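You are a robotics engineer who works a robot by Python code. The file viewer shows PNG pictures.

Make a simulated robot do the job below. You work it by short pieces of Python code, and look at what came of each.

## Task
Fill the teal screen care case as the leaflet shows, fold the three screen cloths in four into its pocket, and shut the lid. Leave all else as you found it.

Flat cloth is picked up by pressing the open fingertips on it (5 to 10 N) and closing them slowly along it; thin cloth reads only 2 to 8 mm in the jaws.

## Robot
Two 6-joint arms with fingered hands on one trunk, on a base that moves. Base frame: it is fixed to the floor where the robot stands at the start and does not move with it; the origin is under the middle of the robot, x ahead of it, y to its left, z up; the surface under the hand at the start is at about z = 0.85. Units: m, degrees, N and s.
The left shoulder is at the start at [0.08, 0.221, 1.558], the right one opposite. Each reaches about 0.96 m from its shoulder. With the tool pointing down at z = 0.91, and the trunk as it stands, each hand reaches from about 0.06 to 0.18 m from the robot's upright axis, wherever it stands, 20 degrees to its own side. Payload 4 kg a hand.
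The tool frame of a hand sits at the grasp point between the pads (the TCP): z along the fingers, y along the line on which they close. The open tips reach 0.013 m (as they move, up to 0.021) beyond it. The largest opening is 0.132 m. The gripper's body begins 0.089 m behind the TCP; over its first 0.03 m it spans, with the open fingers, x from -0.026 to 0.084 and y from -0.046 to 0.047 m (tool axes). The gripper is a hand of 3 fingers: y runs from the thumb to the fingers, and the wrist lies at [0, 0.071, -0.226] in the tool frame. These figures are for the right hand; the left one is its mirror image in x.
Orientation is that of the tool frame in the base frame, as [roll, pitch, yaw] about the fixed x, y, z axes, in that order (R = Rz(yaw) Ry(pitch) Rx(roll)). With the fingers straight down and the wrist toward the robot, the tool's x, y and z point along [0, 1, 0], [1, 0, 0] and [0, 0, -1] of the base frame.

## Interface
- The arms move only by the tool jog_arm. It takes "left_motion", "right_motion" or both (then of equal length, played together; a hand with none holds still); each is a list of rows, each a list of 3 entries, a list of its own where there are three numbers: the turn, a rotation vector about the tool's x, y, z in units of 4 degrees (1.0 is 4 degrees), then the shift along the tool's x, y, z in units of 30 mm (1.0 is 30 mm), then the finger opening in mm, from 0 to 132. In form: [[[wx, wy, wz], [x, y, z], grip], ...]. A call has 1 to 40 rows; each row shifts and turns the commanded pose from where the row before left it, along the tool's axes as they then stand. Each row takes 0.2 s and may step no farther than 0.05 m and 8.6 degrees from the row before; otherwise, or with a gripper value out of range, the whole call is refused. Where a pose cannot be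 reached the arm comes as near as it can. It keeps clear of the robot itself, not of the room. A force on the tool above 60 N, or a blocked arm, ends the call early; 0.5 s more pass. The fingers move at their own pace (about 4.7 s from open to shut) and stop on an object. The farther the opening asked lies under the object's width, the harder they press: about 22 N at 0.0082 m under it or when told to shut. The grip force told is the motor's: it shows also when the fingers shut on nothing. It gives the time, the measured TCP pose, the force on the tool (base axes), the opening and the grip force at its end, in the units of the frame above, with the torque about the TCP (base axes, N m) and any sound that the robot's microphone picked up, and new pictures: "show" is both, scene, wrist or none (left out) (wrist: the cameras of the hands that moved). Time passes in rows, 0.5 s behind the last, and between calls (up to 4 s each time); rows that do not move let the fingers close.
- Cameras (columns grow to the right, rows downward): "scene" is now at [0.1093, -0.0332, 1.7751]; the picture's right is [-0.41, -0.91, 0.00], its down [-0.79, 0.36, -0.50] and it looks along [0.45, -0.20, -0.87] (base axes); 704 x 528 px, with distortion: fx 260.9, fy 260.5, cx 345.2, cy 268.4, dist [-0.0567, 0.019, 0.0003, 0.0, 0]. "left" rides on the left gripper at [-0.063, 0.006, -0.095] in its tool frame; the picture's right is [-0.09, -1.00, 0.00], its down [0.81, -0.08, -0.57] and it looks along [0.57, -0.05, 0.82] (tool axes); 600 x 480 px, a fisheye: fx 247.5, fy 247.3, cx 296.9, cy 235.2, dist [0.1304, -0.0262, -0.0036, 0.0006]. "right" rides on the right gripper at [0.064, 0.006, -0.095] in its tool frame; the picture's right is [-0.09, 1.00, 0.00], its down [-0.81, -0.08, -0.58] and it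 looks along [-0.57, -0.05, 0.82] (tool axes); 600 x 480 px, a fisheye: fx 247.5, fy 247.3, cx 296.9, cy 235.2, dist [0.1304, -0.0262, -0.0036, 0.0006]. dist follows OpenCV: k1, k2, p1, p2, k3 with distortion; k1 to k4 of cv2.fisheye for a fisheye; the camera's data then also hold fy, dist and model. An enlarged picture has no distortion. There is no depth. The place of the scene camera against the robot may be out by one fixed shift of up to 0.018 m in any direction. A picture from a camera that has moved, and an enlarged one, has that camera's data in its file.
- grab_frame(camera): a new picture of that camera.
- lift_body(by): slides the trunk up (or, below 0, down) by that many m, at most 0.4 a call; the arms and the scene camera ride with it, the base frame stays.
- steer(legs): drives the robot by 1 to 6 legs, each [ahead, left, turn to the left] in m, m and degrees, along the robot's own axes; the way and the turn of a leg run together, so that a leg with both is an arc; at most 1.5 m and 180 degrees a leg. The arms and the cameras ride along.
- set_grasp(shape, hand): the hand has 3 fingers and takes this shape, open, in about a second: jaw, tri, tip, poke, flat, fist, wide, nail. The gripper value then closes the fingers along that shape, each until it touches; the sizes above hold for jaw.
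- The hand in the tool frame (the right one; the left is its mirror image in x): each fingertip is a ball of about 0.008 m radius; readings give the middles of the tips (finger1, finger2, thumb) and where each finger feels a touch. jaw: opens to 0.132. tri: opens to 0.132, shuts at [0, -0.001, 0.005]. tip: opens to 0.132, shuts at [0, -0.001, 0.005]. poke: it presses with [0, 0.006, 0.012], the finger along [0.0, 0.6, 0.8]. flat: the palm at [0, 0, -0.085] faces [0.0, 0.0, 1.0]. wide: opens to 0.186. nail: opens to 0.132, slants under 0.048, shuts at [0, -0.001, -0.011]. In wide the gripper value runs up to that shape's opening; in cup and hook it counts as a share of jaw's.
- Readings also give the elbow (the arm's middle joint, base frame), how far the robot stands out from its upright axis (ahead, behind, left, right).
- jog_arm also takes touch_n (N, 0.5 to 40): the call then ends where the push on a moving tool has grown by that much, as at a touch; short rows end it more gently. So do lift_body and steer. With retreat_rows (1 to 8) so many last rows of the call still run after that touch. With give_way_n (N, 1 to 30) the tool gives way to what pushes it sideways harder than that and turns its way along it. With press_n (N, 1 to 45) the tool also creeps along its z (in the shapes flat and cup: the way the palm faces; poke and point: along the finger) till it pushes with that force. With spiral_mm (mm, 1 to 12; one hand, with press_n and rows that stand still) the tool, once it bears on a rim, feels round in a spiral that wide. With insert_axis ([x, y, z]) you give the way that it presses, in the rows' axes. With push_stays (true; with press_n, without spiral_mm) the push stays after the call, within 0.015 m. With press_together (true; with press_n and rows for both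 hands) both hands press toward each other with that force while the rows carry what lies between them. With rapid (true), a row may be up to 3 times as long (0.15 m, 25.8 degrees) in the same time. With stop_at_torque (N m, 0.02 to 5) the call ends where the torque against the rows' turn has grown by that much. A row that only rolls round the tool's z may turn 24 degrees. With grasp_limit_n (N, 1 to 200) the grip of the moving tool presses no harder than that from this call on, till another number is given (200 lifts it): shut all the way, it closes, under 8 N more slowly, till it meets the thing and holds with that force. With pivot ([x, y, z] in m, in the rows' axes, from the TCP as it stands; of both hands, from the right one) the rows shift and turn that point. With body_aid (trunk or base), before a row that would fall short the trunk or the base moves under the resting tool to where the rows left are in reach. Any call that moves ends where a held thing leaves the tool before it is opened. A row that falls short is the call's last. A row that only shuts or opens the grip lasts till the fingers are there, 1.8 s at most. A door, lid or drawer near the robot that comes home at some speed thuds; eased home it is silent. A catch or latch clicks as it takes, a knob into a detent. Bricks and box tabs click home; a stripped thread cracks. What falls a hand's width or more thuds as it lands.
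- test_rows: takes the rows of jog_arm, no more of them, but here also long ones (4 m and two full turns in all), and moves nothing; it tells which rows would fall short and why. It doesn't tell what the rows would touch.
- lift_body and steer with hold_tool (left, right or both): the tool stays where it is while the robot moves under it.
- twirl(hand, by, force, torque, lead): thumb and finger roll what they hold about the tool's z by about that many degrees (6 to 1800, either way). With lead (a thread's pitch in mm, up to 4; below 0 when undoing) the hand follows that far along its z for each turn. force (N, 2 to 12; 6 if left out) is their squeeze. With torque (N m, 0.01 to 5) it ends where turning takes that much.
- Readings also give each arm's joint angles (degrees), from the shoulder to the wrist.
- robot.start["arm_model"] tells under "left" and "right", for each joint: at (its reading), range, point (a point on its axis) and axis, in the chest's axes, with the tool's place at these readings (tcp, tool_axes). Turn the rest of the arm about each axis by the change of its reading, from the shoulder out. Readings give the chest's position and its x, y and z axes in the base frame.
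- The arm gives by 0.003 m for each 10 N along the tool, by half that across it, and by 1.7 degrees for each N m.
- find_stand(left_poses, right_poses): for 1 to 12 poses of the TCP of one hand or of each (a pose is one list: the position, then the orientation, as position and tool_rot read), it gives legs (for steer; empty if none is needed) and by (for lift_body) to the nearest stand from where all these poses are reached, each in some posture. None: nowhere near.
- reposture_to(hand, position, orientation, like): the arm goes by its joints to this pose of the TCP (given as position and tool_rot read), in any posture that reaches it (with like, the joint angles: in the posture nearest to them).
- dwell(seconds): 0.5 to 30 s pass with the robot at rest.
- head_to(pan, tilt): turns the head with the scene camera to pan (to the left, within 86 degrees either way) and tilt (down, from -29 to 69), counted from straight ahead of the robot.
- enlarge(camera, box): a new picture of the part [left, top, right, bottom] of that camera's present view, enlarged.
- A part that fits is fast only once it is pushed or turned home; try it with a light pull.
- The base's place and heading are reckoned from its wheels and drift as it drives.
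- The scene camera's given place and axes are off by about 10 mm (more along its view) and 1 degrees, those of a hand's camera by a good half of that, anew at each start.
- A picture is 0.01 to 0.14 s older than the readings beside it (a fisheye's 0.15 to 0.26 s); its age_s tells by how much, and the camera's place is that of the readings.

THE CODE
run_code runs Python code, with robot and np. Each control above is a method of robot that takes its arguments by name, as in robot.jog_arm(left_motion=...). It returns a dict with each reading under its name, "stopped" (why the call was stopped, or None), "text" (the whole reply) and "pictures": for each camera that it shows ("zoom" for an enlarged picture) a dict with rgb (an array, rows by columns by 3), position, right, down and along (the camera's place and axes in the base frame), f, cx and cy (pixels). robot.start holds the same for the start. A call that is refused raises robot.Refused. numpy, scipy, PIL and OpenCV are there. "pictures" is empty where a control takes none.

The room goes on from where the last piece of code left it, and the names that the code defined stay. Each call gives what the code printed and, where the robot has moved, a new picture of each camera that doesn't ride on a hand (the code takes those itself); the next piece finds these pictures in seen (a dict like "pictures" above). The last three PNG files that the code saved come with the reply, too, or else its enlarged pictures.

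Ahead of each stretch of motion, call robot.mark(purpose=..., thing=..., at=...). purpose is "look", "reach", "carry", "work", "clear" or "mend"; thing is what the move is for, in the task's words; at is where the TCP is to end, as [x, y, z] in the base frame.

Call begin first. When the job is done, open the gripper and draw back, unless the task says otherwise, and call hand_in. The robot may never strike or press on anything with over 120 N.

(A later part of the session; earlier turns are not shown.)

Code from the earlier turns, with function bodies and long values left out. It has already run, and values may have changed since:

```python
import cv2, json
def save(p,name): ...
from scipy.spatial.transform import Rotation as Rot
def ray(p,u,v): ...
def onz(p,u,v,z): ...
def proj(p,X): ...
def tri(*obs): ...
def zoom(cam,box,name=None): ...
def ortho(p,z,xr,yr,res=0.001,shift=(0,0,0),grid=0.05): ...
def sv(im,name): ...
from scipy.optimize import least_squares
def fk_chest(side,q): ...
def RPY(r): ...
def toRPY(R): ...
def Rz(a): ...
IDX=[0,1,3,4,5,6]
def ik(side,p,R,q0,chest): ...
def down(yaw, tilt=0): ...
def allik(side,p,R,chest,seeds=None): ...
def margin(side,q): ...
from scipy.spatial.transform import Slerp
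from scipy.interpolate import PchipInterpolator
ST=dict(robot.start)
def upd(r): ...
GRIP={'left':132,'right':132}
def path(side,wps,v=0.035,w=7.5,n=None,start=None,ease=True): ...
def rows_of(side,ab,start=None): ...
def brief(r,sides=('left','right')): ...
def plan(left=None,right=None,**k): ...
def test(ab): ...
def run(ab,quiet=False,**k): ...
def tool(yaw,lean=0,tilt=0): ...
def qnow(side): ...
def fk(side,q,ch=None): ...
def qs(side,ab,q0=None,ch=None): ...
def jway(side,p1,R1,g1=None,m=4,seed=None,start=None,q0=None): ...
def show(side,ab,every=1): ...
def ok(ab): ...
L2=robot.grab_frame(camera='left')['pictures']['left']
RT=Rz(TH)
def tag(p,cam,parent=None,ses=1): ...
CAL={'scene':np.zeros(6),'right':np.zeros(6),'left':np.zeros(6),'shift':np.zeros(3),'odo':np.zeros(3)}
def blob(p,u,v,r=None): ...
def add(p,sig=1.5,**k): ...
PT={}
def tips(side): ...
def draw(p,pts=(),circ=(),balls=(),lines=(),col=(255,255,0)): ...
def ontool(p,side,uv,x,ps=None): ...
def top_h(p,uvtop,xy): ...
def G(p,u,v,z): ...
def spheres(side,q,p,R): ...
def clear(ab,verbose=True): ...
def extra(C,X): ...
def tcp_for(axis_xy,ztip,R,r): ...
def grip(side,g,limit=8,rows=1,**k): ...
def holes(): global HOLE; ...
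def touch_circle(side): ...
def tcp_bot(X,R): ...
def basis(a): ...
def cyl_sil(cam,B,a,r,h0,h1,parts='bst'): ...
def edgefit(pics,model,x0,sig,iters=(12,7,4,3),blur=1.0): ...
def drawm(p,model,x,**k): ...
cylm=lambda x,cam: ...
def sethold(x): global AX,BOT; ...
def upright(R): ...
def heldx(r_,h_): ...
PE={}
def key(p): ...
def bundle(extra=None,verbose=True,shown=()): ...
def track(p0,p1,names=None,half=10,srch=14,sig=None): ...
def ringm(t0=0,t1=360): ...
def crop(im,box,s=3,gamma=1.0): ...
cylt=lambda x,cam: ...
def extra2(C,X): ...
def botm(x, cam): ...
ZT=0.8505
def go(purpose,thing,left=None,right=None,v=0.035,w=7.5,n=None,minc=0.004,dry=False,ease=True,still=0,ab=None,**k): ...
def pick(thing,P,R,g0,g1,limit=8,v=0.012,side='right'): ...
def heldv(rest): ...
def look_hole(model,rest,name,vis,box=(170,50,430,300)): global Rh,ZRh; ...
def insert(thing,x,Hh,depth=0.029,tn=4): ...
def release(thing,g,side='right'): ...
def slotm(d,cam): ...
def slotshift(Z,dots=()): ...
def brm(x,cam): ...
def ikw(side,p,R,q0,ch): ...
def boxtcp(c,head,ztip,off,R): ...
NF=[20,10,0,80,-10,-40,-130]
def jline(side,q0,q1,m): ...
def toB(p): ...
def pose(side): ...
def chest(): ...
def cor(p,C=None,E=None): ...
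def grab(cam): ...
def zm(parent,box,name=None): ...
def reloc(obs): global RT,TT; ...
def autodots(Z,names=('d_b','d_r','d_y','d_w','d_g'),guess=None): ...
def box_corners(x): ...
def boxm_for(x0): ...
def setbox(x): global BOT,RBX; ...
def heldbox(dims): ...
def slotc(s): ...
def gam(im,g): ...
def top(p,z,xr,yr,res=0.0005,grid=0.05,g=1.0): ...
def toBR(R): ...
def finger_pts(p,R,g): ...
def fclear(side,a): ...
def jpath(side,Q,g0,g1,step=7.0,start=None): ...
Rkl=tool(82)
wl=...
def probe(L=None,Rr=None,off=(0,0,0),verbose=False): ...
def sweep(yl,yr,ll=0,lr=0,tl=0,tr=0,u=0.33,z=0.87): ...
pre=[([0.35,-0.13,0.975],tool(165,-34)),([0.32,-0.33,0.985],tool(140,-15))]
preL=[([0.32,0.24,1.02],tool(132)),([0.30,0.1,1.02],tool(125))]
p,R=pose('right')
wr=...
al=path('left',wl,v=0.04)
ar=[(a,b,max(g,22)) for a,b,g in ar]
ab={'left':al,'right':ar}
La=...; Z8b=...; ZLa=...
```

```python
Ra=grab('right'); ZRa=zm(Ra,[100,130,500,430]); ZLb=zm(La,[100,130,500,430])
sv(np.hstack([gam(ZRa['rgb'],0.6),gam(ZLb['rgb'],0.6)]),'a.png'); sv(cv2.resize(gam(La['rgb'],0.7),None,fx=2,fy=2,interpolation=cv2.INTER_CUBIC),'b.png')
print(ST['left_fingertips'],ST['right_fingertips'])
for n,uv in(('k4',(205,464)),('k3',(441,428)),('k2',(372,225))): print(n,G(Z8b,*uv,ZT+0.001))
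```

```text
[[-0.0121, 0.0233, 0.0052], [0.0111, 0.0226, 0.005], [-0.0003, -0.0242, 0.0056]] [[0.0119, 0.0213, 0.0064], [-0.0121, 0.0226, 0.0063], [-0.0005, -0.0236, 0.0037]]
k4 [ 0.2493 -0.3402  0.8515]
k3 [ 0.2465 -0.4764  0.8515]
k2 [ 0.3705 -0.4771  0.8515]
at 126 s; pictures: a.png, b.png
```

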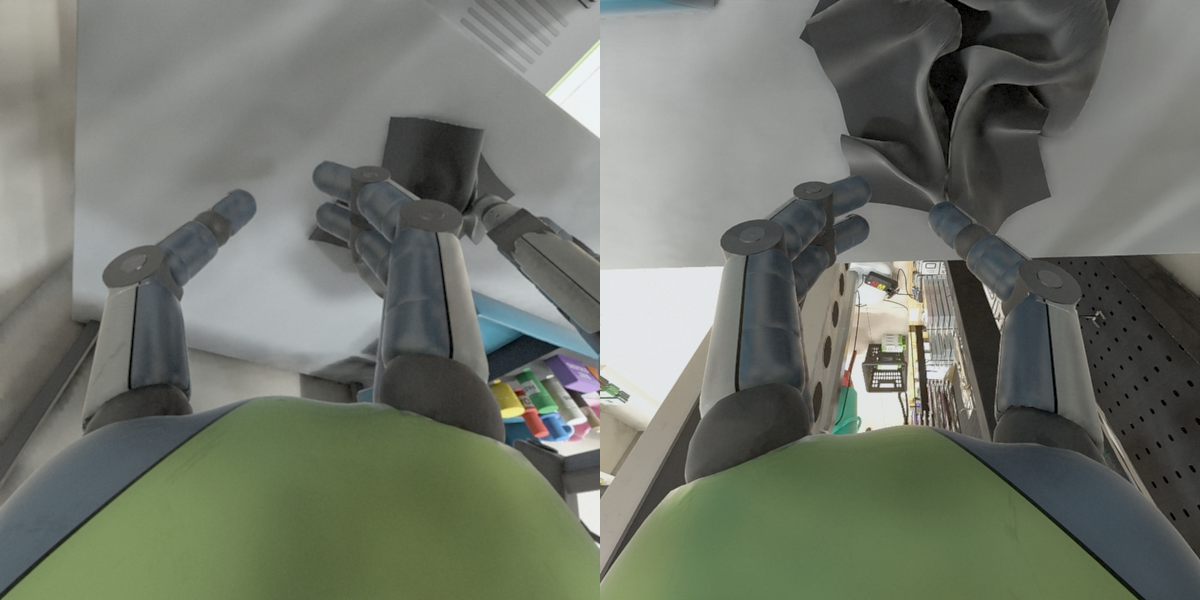

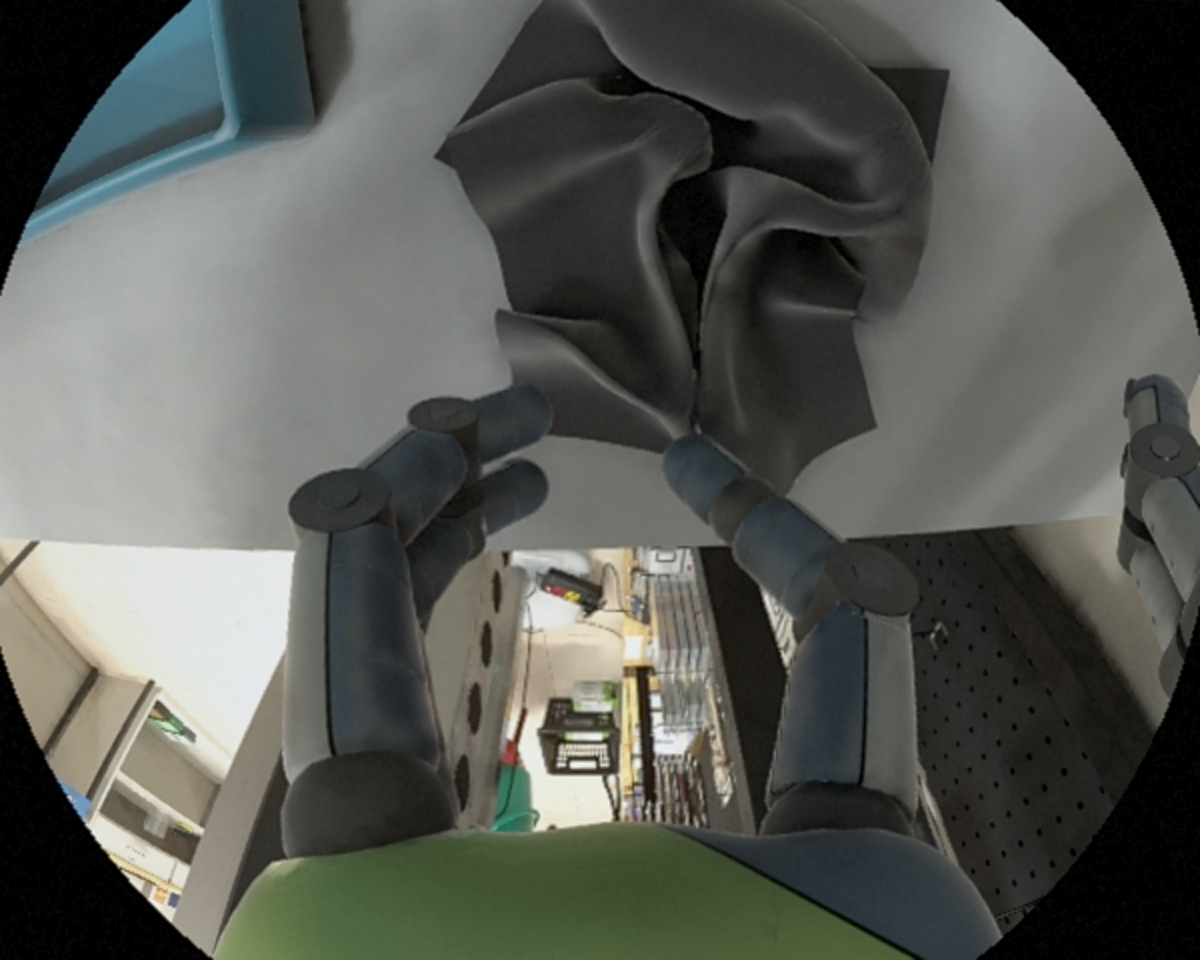

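```python
lm=[ontool(ZRa,'right',uv,xx)*[-1,1,1] for uv,xx in(((368,174),0.0205),((431,212),0.023),((133,264),0.011))]; print(lm)
pl_,Rl_=pose('left')
obs=[(ZLb,pl_+Rl_@(l+[0,0.0006*np.sign(l[1]),0]),uv,3) for l,uv in zip(lm,((214,189),(151,235),(451,279)))]
obs+=[(La,[0.341,-0.328,ZT+0.001],(217,78),1),(La,[0.3705,-0.477,ZT+0.001],(475,35),1),(La,[0.2465,-0.4764,ZT+0.001],(438,213.5),1),(L2,PT['tfl'],(267,273),2.5)]
PE.pop(key(L2),None)
def f(c):
    C=dict(CAL); C['left']=c
    return np.concatenate([(proj(cor(p_,C),X)[0]-uv)/s for p_,X,uv,s in obs]+[c/np.r_[.006,.006,.008,[.01]*3]])
s=least_squares(f,CAL['left'],x_scale=0.01); print(s.x*1000,s.fun.round(1)); CAL['left']=s.x
sv(gam(draw(ZLa,pts=[[0.249,-0.340,ZT],[0.247,-0.477,ZT]],circ=[(np.r_[c[:2],ZT],0.007) for c in tips('left')]),0.6),'c.png')
```

```text
[array([-0.0205,  0.035 , -0.0153]), array([-0.023 ,  0.0445, -0.0476]), array([-0.011 , -0.0488, -0.0469])]
[ -3.3607  -0.9334 -13.5341  -0.2707   5.9364  -8.4439] [ 0.   0.8  0.   0.1 -0.5  1.7  1.4 -0.5 -1.2 -1.3  0.1  0.3 -0.7  0.6 -0.6 -0.2 -1.7 -0.   0.6 -0.8]
at 126 s; pictures: c.png
```

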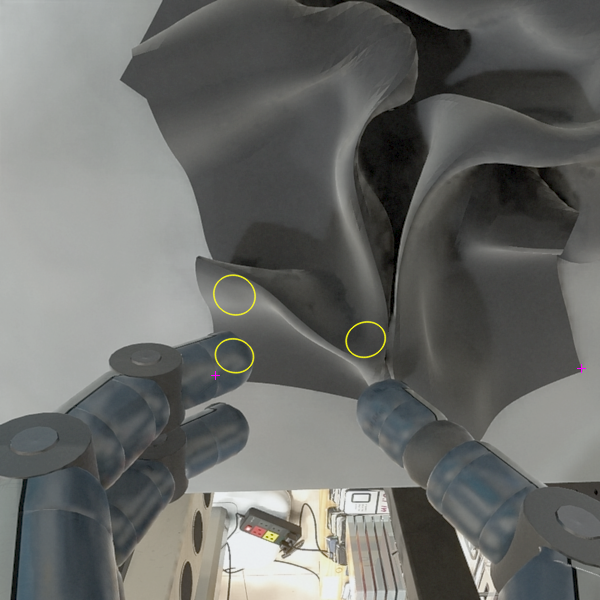

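```python
def descend(side,thing,P,R,g=None,tn=4,zmin=0.857):
    p,_=pose(side); P=np.array(P,float)
    ab={side:path(side,[(np.r_[P[:2],max(P[2]+0.012,min(p[2]-0.004,P[2]+0.014))],R,g)],v=0.006,ease=False)}
    st=ab[side][-1]; n=int(np.ceil((st[0][2]-zmin)/0.003))
    ab[side]+=[(np.r_[P[:2],z],R,st[2]) for z in np.linspace(st[0][2],zmin,n+1)[1:]]
    return go('reach',thing,ab=ab,touch_n=tn,grasp_limit_n=25)
def pinch(side,thing,press=6,step=3.0,hold=3):
    g0=GRIP[side]; gs=list(np.arange(g0-step,0,-step))+[0]*hold
    robot.mark(purpose='work',thing=thing,at=toB(pose(side)[0]))
    r=upd(robot.jog_arm(**{side+'_motion':[[[0,0,0],[0,0,0],float(g0)]]*2+[[[0,0,0],[0,0,0],float(g)] for g in gs]},press_n=press,grasp_limit_n=25)); GRIP[side]=0
    print('pinch t',r['time_s'],r['stopped'],pose(side)[0],'w',r[side+'_grip_width'],'gf',r[side+'_finger_force'],'F',(RT@r[side+'_force']).round(1),'tips',r[side+'_fingertips'],'touch',r.get(side+'_touch'))
    return r
r=descend('left','black screen cloth',[0.263,-0.371,0.865],Rkl)
La=grab('left'); ZL1_=zm(La,[170,100,430,340]); print(ST['left_fingertips'])
sv(gam(ZL1_['rgb'],0.6),'a.png')
```

```text
left end q [-58.  28.  40.  38. -42. 118.] min margin 38 ikerr 0.0000
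{}
t 128.8 stopped: stopped in row 11 (left hand): the force on the tool changed by as much as was asked; the commanded pose now lies on the row's line, as far along as the tool got chest z 1.5573 []
  left [ 0.264  -0.3721  0.8655] err [ 1.  -1.1  8.5] [-0.1 -0.2 -0. ] F [-0.2  0.8  0.2] w 0.032 gf 0.1
[[-0.0121, 0.0233, 0.0052], [0.0111, 0.0226, 0.005], [0.0002, -0.025, 0.0035]]
at 129 s; pictures: scene, a.png
```

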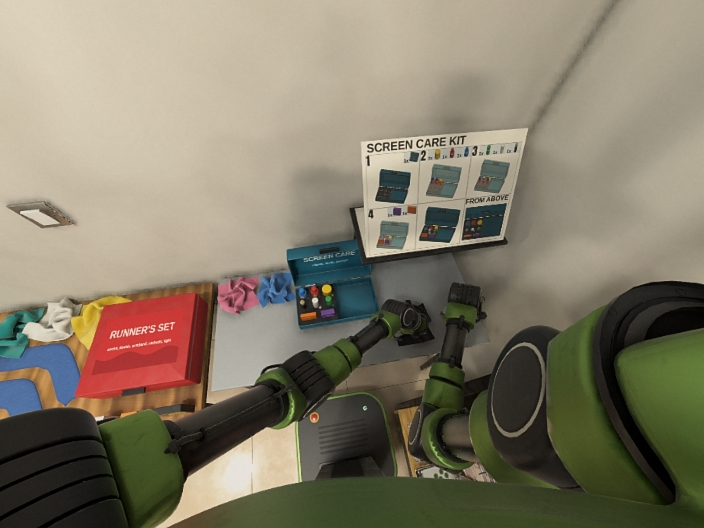

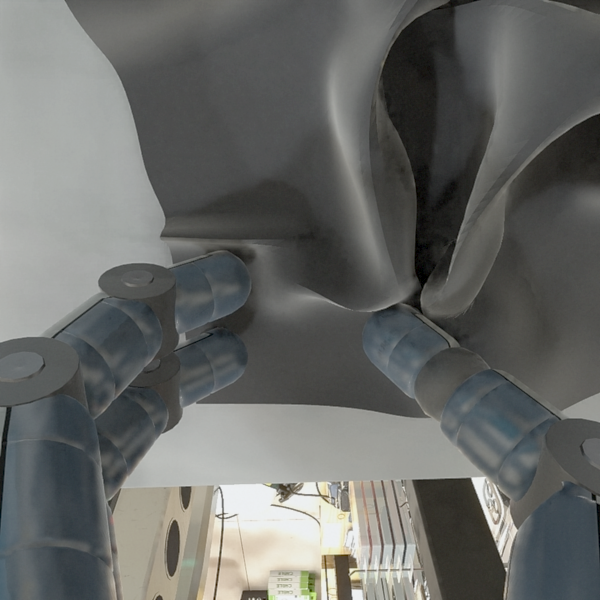

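```python
r=pinch('left','black screen cloth')
La=grab('left'); ZL1_=zm(La,[170,100,430,340]); sv(gam(ZL1_['rgb'],0.55),'a.png')
S8=grab('scene'); Z8b=zm(S8,[380,295,450,350]); sv(gam(Z8b['rgb'],0.55),'b.png')
```

```text
pinch t 134.0 None [ 0.2639 -0.3721  0.8623] w 0.0073 gf 22.4 F [-0.8  0.5  6.4] tips [[-0.0121, 0.0075, 0.0037], [0.0115, 0.0052, 0.002], [-0.0004, -0.0065, 0.001]] touch None
at 134 s; pictures: scene, a.png, b.png
```

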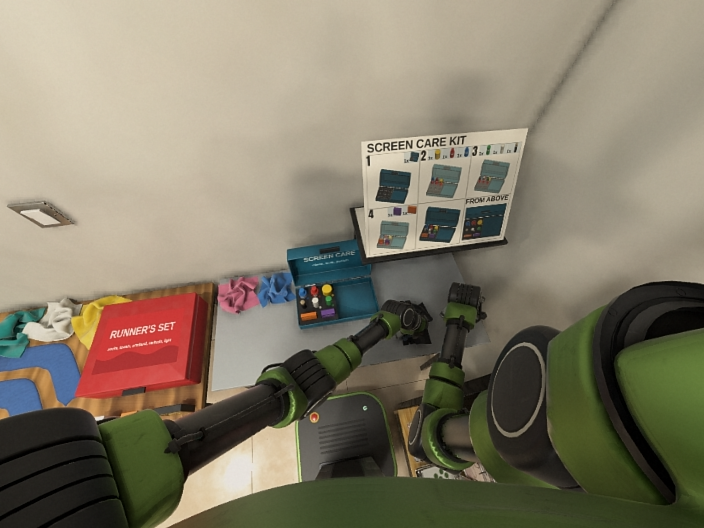

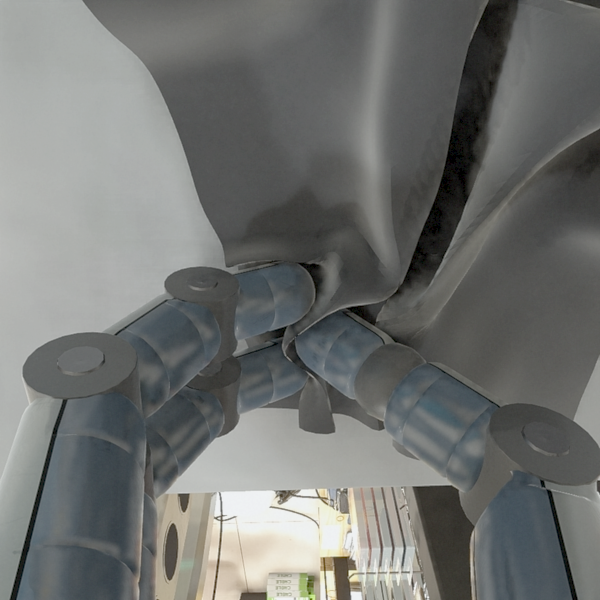

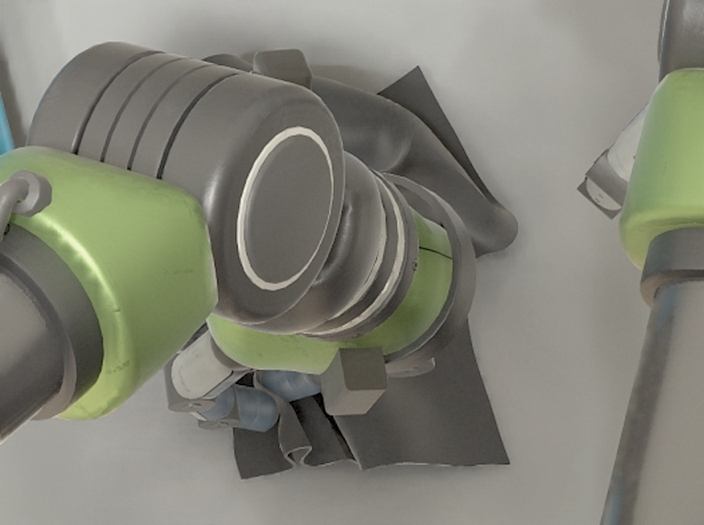

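```python
p,R=pose('left')
r=go('work','black screen cloth',left=[(p+[0,0.004,0.010],R,0),(p+[-0.004,0.062,0.016],R,0)],v=0.012,still=1)
S8=grab('scene'); Z8b=zm(S8,[370,285,455,355]); sv(gam(Z8b['rgb'],0.55),'a.png'); sv(top(Z8b,ZT+0.002,(0.17,0.43),(-0.55,-0.25),0.0004,g=0.55),'b.png')
La=grab('left'); sv(gam(La['rgb'],0.6),'c.png')
```

```text
left end q [-54.  15.  65.  34. -53. 122.] min margin 43 ikerr 0.0000
{}
t 136.3 stopped: None chest z 1.5574 []
  left [ 0.2592 -0.3098  0.8758] err [-0.8  0.4 -2.5] [0.1 0.1 0. ] F [ 0.  -0.5 -1.3] w 0.0073 gf 21.9
at 136 s; pictures: scene, a.png, b.png, c.png
```

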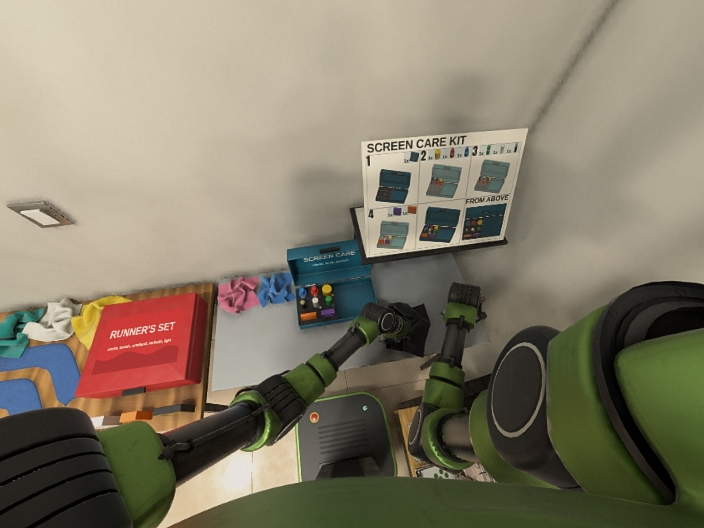

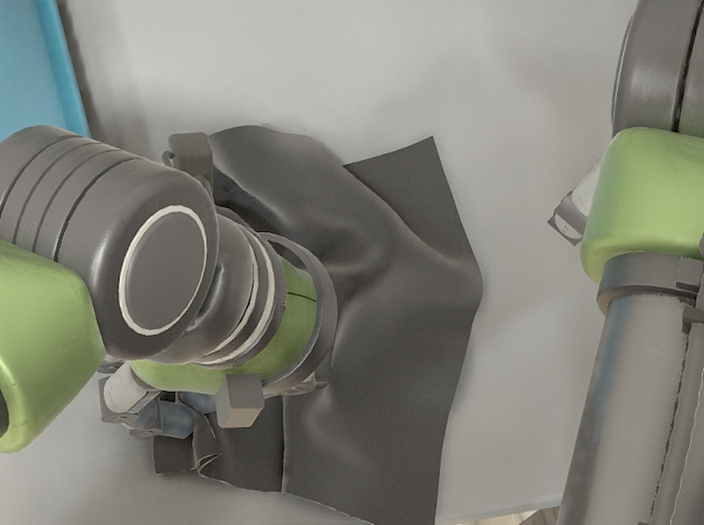

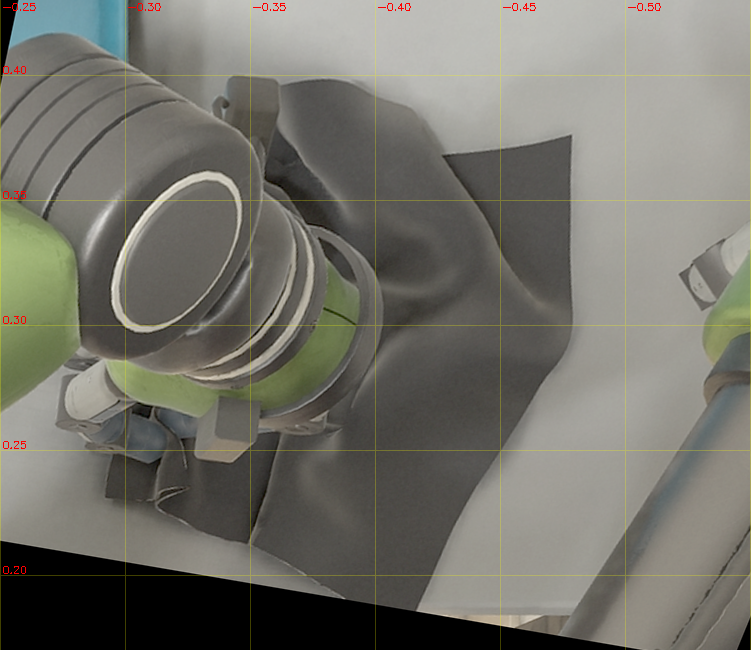

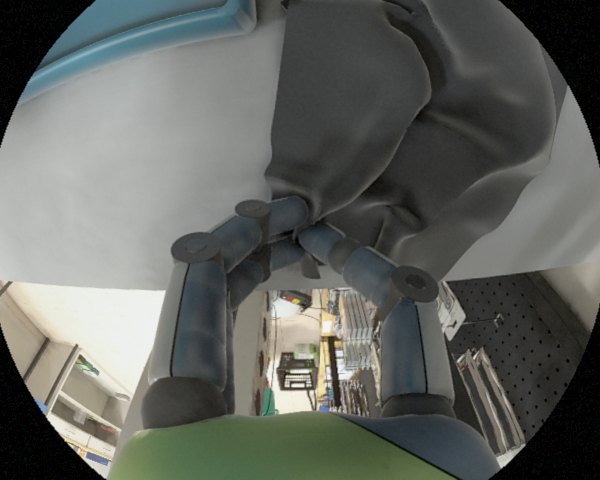

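```python
Z8c=zm(S8,[375,318,435,368]); sv(gam(Z8c['rgb'],0.5),'a.png')
Ra=grab('right'); ZRa=zm(Ra,[300,40,560,300]); sv(gam(ZRa['rgb'],0.55),'b.png')
ZL1_=zm(La,[230,130,480,330]); sv(gam(ZL1_['rgb'],0.5),'c.png')
```

```text
at 136 s; pictures: a.png, b.png, c.png
```

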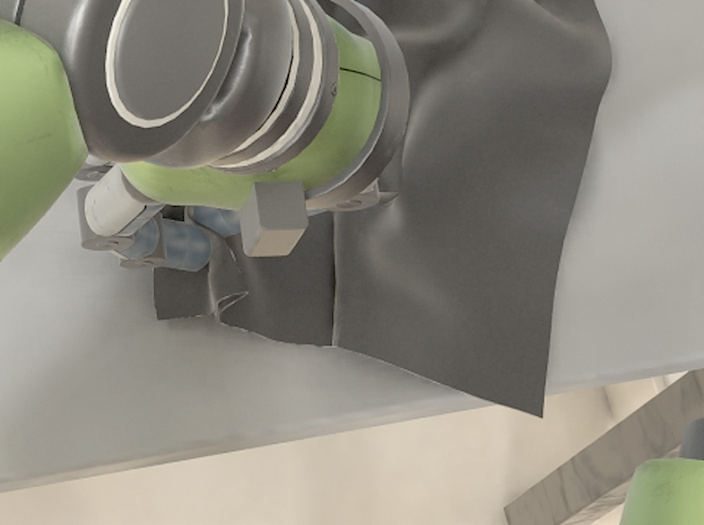

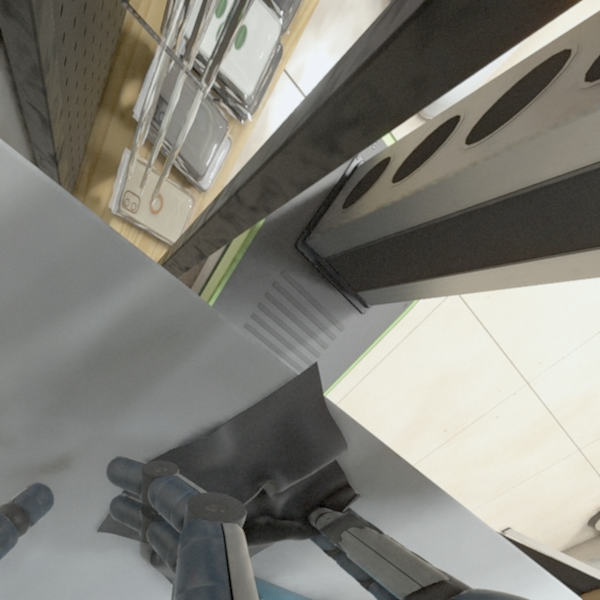

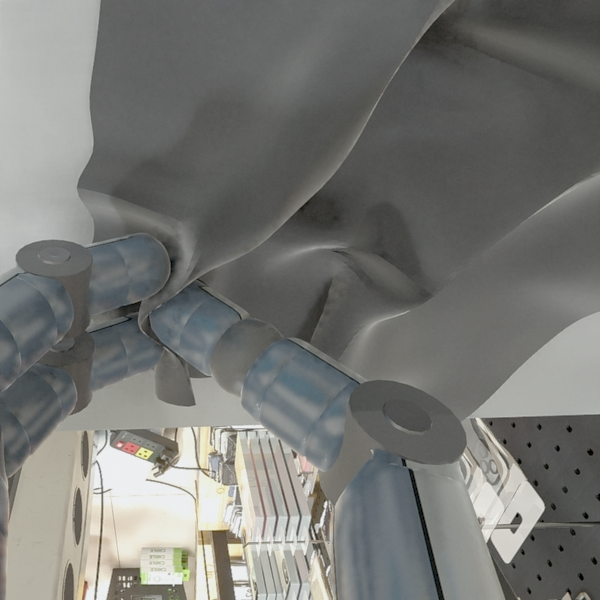

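```python
p,R=pose('left')
r=go('work','black screen cloth',left=[(p+[0.015,0.008,0.03],tool(80,0,-5),0),([0.325,-0.272,0.935],tool(75,0,-15),0)],v=0.012,still=1)
S8=grab('scene'); Z8b=zm(S8,[360,290,455,368]); sv(gam(Z8b['rgb'],0.55),'a.png'); sv(top(Z8b,ZT+0.002,(0.15,0.43),(-0.55,-0.25),0.0004,g=0.55),'b.png')
La=grab('left'); sv(gam(La['rgb'],0.6),'c.png')
```

```text
left end q [-38.  12.  73.  54. -68. 100.] min margin 47 ikerr 0.0000
{('left', 'shelf'): (0.033, 'wrist', 9)}
t 138.9 stopped: None chest z 1.5574 []
  left [ 0.3259 -0.2715  0.9347] err [ 0.9  0.5 -0.3] [ 0.2 -0.1  0.1] F [-1.4  0.4 -0.6] w 0.0073 gf 21.8
at 139 s; pictures: scene, a.png, b.png, c.png
```

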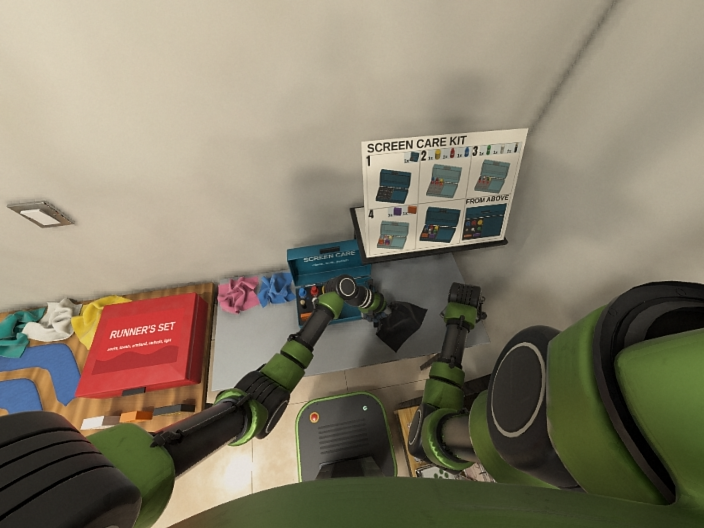

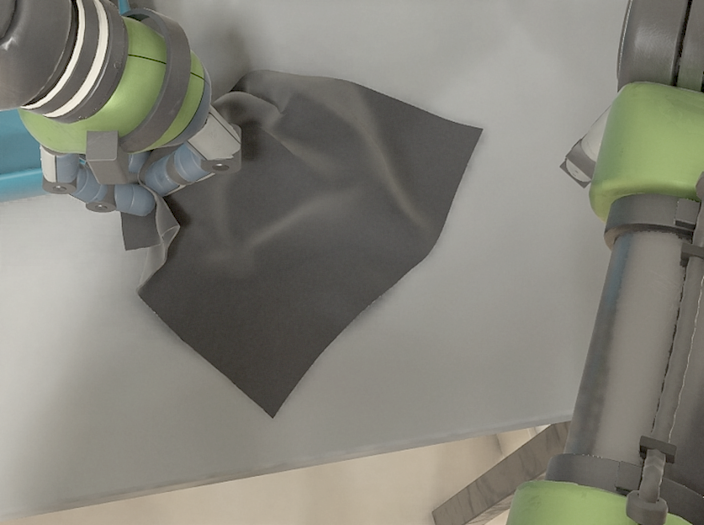

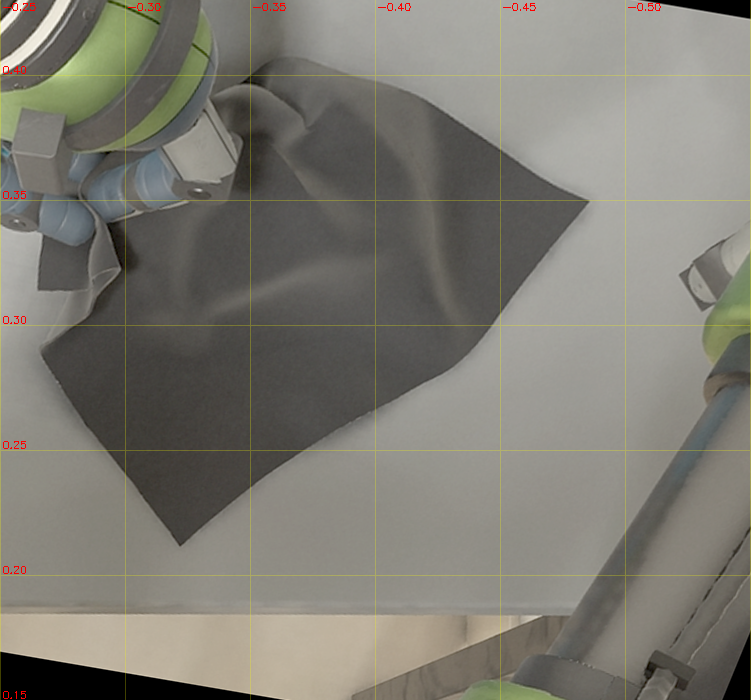

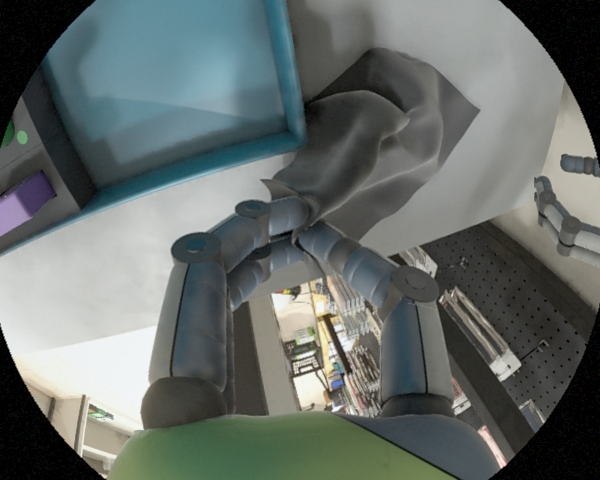

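```python
Ra=grab('right'); ZRa=zm(Ra,[400,150,600,350])
pl_,Rl_=pose('left'); ZS_=zm(S8,[330,270,400,330])
ax=[[pl_+Rl_@np.array(a),pl_+Rl_@np.array(b)] for a,b in(([0,0,0],[0,0,-0.15]),([-0.08,0,-0.1],[0.08,0,-0.1]),([0,0,-0.15],[0,0.071,-0.226]))]
sv(gam(draw(ZRa,lines=ax),0.6),'a.png'); sv(gam(draw(ZS_,lines=ax,pts=[pl_+Rl_@np.array([xx,0.006,-0.095]) for xx in(-0.063,0.063)]),0.6),'b.png')
```

```text
at 139 s; pictures: a.png, b.png
```

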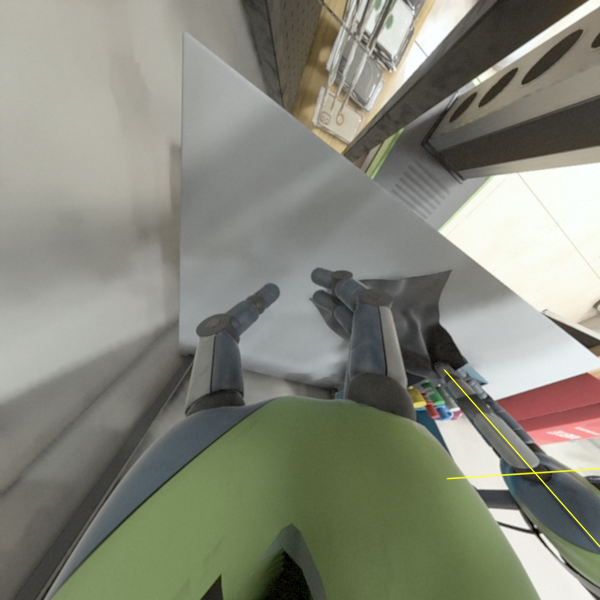

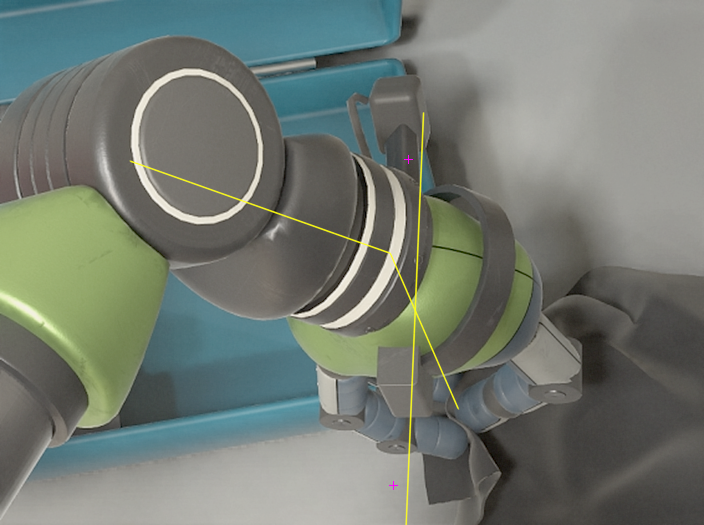

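```python
def spheres(side,q,p,R):
    _,_,pts=fk(side,q); sx=1 if side=='right' else -1
    H=[('body',[0,-0.02,-0.11],0.030),('body',[0,0.018,-0.115],0.033),('body2',[0,0,-0.14],0.040),('cam',[sx*0.072,0.006,-0.108],0.022),('block',[-sx*0.04,0,-0.13],0.017),('thumbIP',[0,-0.05,-0.045],0.014),('thumbB',[0,-0.04,-0.08],0.015),('pip',[0.012,0.045,-0.045],0.014),('pip',[-0.012,0.045,-0.045],0.014),('fB',[0,0.035,-0.08],0.024)]
    return [('wrist',pts[5],0.053),('w2',pts[6],0.040),('elbow',pts[3],0.065),('fore0',pts[4],0.048),('fore1',pts[4]*.25+pts[5]*.75,0.046),('fore2',pts[4]*.6+pts[5]*.4,0.036),('upper',(pts[2]+pts[3])/2,0.06)]+[(n,p+R@np.array(c),r_) for n,c,r_ in H]
Pr3=np.array([0.2477,-0.3336,0.864])
for PL,RL in[(pl_,Rl_),(pl_,tool(75,0,-30)),(pl_+[0,0.01,-0.015],tool(70,0,-35)),(pl_+[0,0.01,-0.015],tool(60,0,-30))]:
    for yr in(128,140,150):
        print('--',yr); ab={'left':[(PL,RL,0)],'right':[(Pr3,tool(yr),30)]}; clear(ab)
        print(probe([(PL,RL)]*2,[([0.26,-0.42,0.92],tool(yr)),(Pr3,tool(yr))]))
```

```text
-- 128
left end q [-38.  12.  73.  54. -68. 100.] min margin 47 ikerr 0.0000
right end q [  -8.  -24.  102.  -39.  -61. -106.] min margin 42 ikerr 0.0000
{('left', 'shelf'): (0.033, 'wrist', 1), ('right', 'rack'): (0.045, 'elbow', 1), ('right', 'table'): (0.044, 'thumbIP', 1), 'arms': (0.006, 'thumbIP', 'block', 1)}
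ok
-- 140
left end q [-38.  12.  73.  54. -68. 100.] min margin 47 ikerr 0.0000
right end q [  -5.  -26.  103.  -35.  -52. -119.] min margin 40 ikerr 0.0000
{('left', 'shelf'): (0.033, 'wrist', 1), ('right', 'rack'): (0.049, 'elbow', 1), ('right', 'table'): (0.044, 'thumbIP', 1), 'arms': (0.012, 'thumbIP', 'block', 1)}
ok
-- 150
left end q [-38.  12.  73.  54. -68. 100.] min margin 47 ikerr 0.0000
right end q [  -2.  -27.  104.  -29.  -45. -133.] min margin 39 ikerr 0.0000
{('left', 'shelf'): (0.033, 'wrist', 1), ('right', 'table'): (0.044, 'thumbIP', 1), 'arms': (0.018, 'thumbIP', 'block', 1)}
right hand would fall short: row 1, 2 (row 1: the arm would meet the robot's body; short by 0.004 m and 1.0 degrees; another posture of the arm reache
-- 128
left end q [-33.  11.  68.  73. -69.  85.] min margin 46 ikerr 0.0000
right end q [  -8.  -24.  102.  -39.  -61. -106.] min margin 42 ikerr 0.0000
{('left', 'case'): (0.045, 'pip', 1), ('right', 'rack'): (0.045, 'elbow', 1), ('right', 'table'): (0.044, 'thumbIP', 1), 'arms': (0.014, 'thumbIP', 'block', 1)}
ok
-- 140
left end q [-33.  11.  68.  73. -69.  85.] min margin 46 ikerr 0.0000
right end q [  -5.  -26.  103.  -35.  -52. -119.] min margin 40 ikerr 0.0000
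{('left', 'case'): (0.045, 'pip', 1), ('right', 'rack'): (0.049, 'elbow', 1), ('right', 'table'): (0.044, 'thumbIP', 1), 'arms': (0.018, 'thumbIP', 'block', 1)}
ok
-- 150
left end q [-33.  11.  68.  73. -69.  85.] min margin 46 ikerr 0.0000
right end q [  -2.  -27.  104.  -29.  -45. -133.] min margin 39 ikerr 0.0000
{('left', 'case'): (0.045, 'pip', 1), ('right', 'table'): (0.044, 'thumbIP', 1), 'arms': (0.023, 'thumbIP', 'block', 1)}
right hand would fall short: row 1, 2 (row 1: the arm would meet the robot's body; short by 0.004 m and 1.0 degrees; another posture of the arm reache
-- 128
left end q [-29.  15.  58.  78. -76.  75.] min margin 39 ikerr 0.0000
right end q [  -8.  -24.  102.  -39.  -61. -106.] min margin 42 ikerr 0.0000
{('left', 'case'): (0.025, 'pip', 1), ('right', 'rack'): (0.045, 'elbow', 1), ('right', 'table'): (0.044, 'thumbIP', 1), 'arms': (0.023, 'thumbIP', 'block', 1)}
ok
-- 140
left end q [-29.  15.  58.  78. -76.  75.] min margin 39 ikerr 0.0000
right end q [  -5.  -26.  103.  -35.  -52. -119.] min margin 40 ikerr 0.0000
{('left', 'case'): (0.025, 'pip', 1), ('right', 'rack'): (0.049, 'elbow', 1), ('right', 'table'): (0.044, 'thumbIP', 1), 'arms': (0.024, 'thumbIP', 'block', 1)}
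ok
-- 150
left end q [-29.  15.  58.  78. -76.  75.] min margin 39 ikerr 0.0000
right end q [  -2.  -27.  104.  -29.  -45. -133.] min margin 39 ikerr 0.0000
{('left', 'case'): (0.025, 'pip', 1), ('right', 'table'): (0.044, 'thumbIP', 1), 'arms': (0.028, 'thumbIP', 'block', 1)}
right hand would fall short: row 1, 2 (row 1: the arm would meet the robot's body; short by 0.004 m and 1.0 degrees; another posture of the arm reache
-- 128
left end q [-31.  20.  53.  71. -83.  74.] min margin 32 ikerr 0.0000
right end q [  -8.  -24.  102.  -39.  -61. -106.] min margin 42 ikerr 0.0000
{('left', 'case'): (0.03, 'pip', 1), ('right', 'rack'): (0.045, 'elbow', 1), ('right', 'table'): (0.044, 'thumbIP', 1), 'arms': (0.017, 'thumbIP', 'block', 1)}
ok
-- 140
left end q [-31.  20.  53.  71. -83.  74.] min margin 32 ikerr 0.0000
right end q [  -5.  -26.  103.  -35.  -52. -119.] min margin 40 ikerr 0.0000
{('left', 'case'): (0.03, 'pip', 1), ('right', 'rack'): (0.049, 'elbow', 1), ('right', 'table'): (0.044, 'thumbIP', 1), 'arms': (0.018, 'thumbIP', 'block', 1)}
ok
-- 150
left end q [-31.  20.  53.  71. -83.  74.] min margin 32 ikerr 0.0000
right end q [  -2.  -27.  104.  -29.  -45. -133.] min margin 39 ikerr 0.0000
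{('left', 'case'): (0.03, 'pip', 1), ('right', 'table'): (0.044, 'thumbIP', 1), 'arms': (0.022, 'thumbIP', 'block', 1)}
right hand would fall short: row 1, 2 (row 1: the arm would meet the robot's body; short by 0.004 m and 1.0 degrees; another posture of the arm reache
at 139 s; pictures: scene
```

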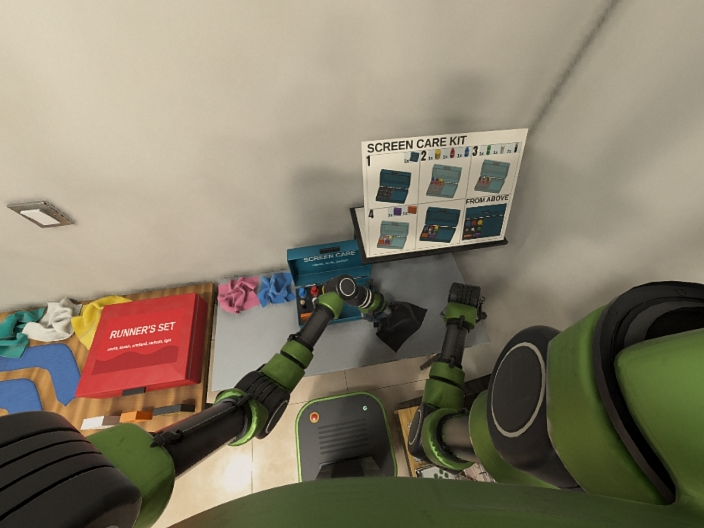

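```python
def hd(a): return np.array([np.cos(np.radians(a)),np.sin(np.radians(a)),0])
k3=np.array([0.212,-0.322,0.864]); Pr3=k3+0.026*hd(-52)+0.019*hd(35); Rr3=tool(131)
r=go('reach','black screen cloth',left=[(pl_+[0,0.002,-0.004],tool(75,0,-32),0)],right=[([0.258,-0.41,0.915],tool(128),27),(Pr3+[0,0,0.022],Rr3,25)],v=0.028,still=1)
Ra=grab('right'); ZRa=zm(Ra,[170,80,430,320])
sv(gam(draw(ZRa,pts=[np.r_[k3[:2],ZT]],circ=[(np.r_[c[:2],ZT],0.007) for c in tips('right')]),0.6),'a.png')
```

```text
left end q [-32.  11.  66.  75. -70.  83.] min margin 45 ikerr 0.0000
right end q [  -8.  -26.  107.  -38.  -62. -111.] min margin 24 ikerr 0.0000
{('left', 'shelf'): (0.036, 'wrist', 1), ('left', 'case'): (0.039, 'pip', 10), ('right', 'rack'): (0.042, 'fore0', 1), 'arms': (0.024, 'thumbIP', 'block', 10)}
t 141.4 stopped: None chest z 1.5574 []
  left [ 0.3256 -0.2691  0.9312] err [-0.3  0.4  0.5] [-0.2  0.4  0. ] F [-1.   1.5 -0.4] w 0.0073 gf 21.7
  right [ 0.2433 -0.3316  0.8862] err [-0.3 -0.1  0.2] [-0.3 -0.1 -0.3] F [ 0.2 -0.9  0.7] w 0.0241 gf 0.1
at 141 s; pictures: scene, a.png
```

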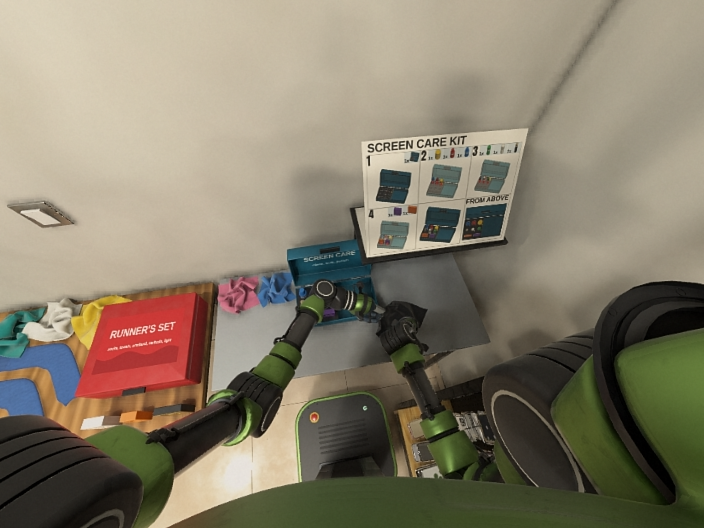

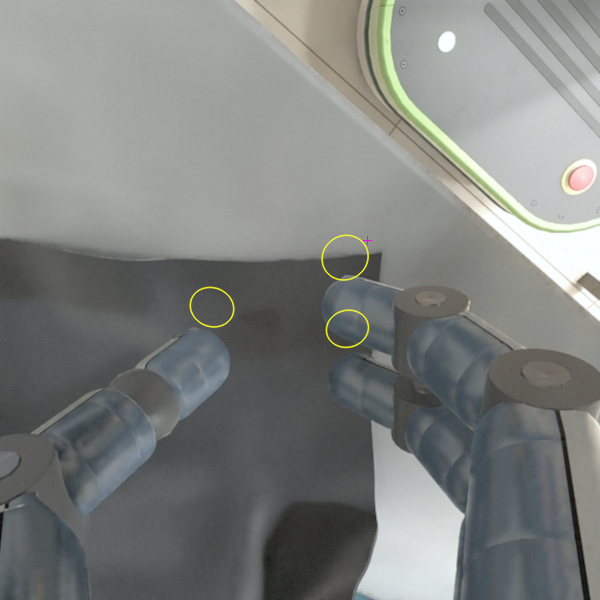

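```python
k3=G(ZRa,381,253,ZT+0.001); e1=G(ZRa,180,260,ZT+0.001)-k3; e2=G(ZRa,373,430,ZT+0.001)-k3; e1/=np.linalg.norm(e1); e2/=np.linalg.norm(e2); print(k3,np.degrees(np.arctan2(e1[1],e1[0])),np.degrees(np.arctan2(e2[1],e2[0])))
Pr3=k3+0.0265*e1+0.0175*e2; Pr3[2]=0.864; print(Pr3)
def descend(side,thing,P,R,g=None,z1=0.8655):
    p,_=pose(side); P=np.array(P,float)
    return go('reach',thing,**{side:[(np.r_[P[:2],(p[2]+z1)/2],R,g),(np.r_[P[:2],z1],R,g)]},v=0.007)
r=descend('right','black screen cloth',Pr3,Rr3)
if r:
    r=pinch('right','black screen cloth',step=4,hold=2)
    Ra=grab('right'); ZRa=zm(Ra,[170,100,430,340]); sv(gam(ZRa['rgb'],0.55),'a.png')
```

```text
[ 0.2123 -0.3163  0.8515] -52.56980518211835 39.07841926105682
[ 0.242  -0.3263  0.864 ]
right end q [ -10.  -25.  103.  -39.  -60. -107.] min margin 40 ikerr 0.0000
{('right', 'rack'): (0.04, 'elbow', 2), ('right', 'table'): (0.046, 'thumbIP', 4)}
t 142.5 stopped: None chest z 1.5574 []
  right [ 0.2421 -0.3253  0.8659] err [0.1 0.9 0.4] [ 0.3 -0.1  0.1] F [-0.3 -0.8  1.4] w 0.0241 gf 0.1
pinch t 146.7 None [ 0.2426 -0.3256  0.8626] w 0.005 gf 21.7 F [-1.4  0.2  7.7] tips [[0.0108, 0.0061, 0.0039], [-0.0123, 0.0036, 0.0021], [0.0002, -0.0061, 0.0009]] touch None
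at 147 s; pictures: scene, a.png
```

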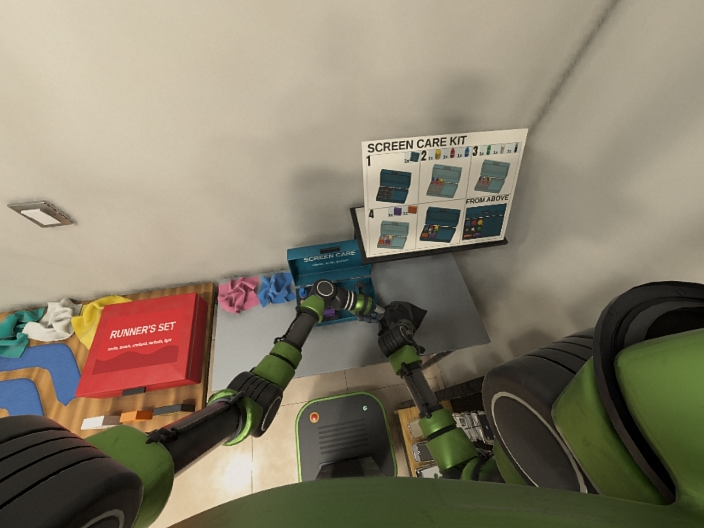

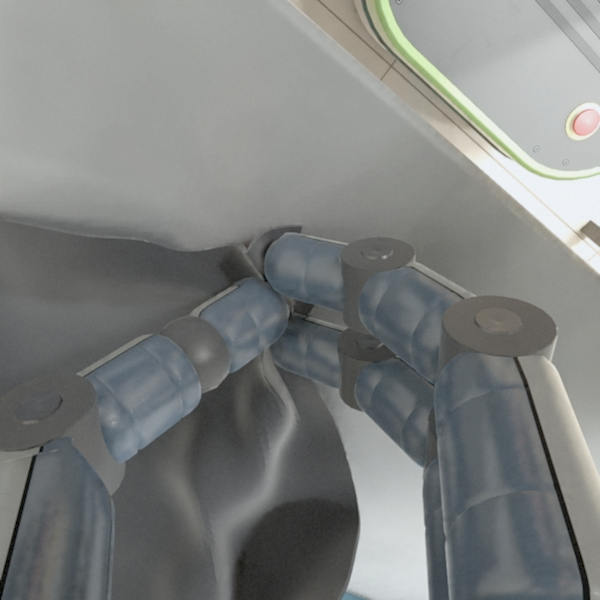

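```python
def duo(W,v=0.03,w=7.5):
    """W: list of ((pL,RL),(pR,RR)) synchronous waypoints"""
    S={'left':[pose('left')]+[(np.array(a[0],float),a[1]) for a,b in W],'right':[pose('right')]+[(np.array(b[0],float),b[1]) for a,b in W]}
    d=[max(max(np.linalg.norm(S[s][i+1][0]-S[s][i][0])/v,np.degrees(Rot.from_matrix(S[s][i][1].T@S[s][i+1][1]).magnitude())/w) for s in S) for i in range(len(W))]
    s_=np.r_[0,np.cumsum(np.maximum(d,0.3))]; N=int(np.ceil(s_[-1]+1.4))
    while True:
        wt=np.ones(N); 
        if N>=4: wt[0]=0.5; wt[-1]=0.35; wt[-2]=0.75
        ts=np.minimum(np.cumsum(wt)/wt.sum()*s_[-1],s_[-1]); ab={}
        for s in S:
            P=np.array([a for a,b in S[s]]); fp=PchipInterpolator(s_,P) if len(P)>2 else (lambda t,P=P:P[0]+(P[1]-P[0])*t/s_[-1]); fr=Slerp(s_,Rot.from_matrix(np.array([b for a,b in S[s]])))
            ab[s]=[(np.array(fp(t)),fr(t).as_matrix(),GRIP[s]) for t in ts]
        if all(np.linalg.norm(x[0])<2.12 and np.linalg.norm(x[1])<1.62 for s in S for x in rows_of(s,ab[s])): break
        N+=1
    print('rows',N,'span',np.round([np.linalg.norm(a[0]-b[0]) for a,b in zip(ab['left'],ab['right'])],3)[::max(1,N//12)])
    return ab
W=[(([0.315,-0.232,0.965],tool(78,0,-30)),([0.25,-0.325,0.925],tool(133))),
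   (([0.285,-0.18,1.035],tool(85,0,-25)),([0.262,-0.315,1.025],tool(138))),
   (([0.28,-0.105,1.09],tool(92,0,-22)),([0.275,-0.25,1.09],tool(155))),
   (([0.285,0.035,1.09],tool(97,0,-22)),([0.285,-0.113,1.09],tool(180)))]
ab=duo(W,v=0.028)
r=go('carry','black screen cloth',ab=ab,still=2)
if r:
    S9=grab('scene'); Z9=zm(S9,[230,240,400,380]); sv(gam(Z9['rgb'],0.6),'a.png')
    La=grab('left'); Ra=grab('right'); sv(np.hstack([gam(La['rgb'],0.6),gam(Ra['rgb'],0.6)]),'b.png')
```

```text
rows 16 span [0.119 0.119 0.121 0.123 0.126 0.132 0.141 0.145 0.145 0.145 0.147 0.148 0.149 0.149 0.148 0.148]
left end q [  10.  -16.  127.   64. -102.  107.] min margin 13 ikerr 0.0000
right end q [ -42.  -10.  129.  -25.  -87. -145.] min margin 10 ikerr 0.0000
{('left', 'case'): (0.046, 'pip', 1), ('right', 'rack'): (0.024, 'elbow', 12), 'arms': (0.019, 'thumbIP', 'block', 1)}
t 150.3 stopped: None chest z 1.5574 []
  left [0.2848 0.0358 1.0893] err [-0.2  0.8 -0.7] [-0.5 -0.3 -0.3] F [-0.4 -2.8  0.1] w 0.0069 gf 21.9
  right [ 0.2843 -0.111   1.0884] err [-0.7  2.  -1.6] [-0.2  0.1  0.5] F [-0.5  1.5  1.2] w 0.0046 gf 21.8
at 151 s; pictures: scene, a.png, b.png
```

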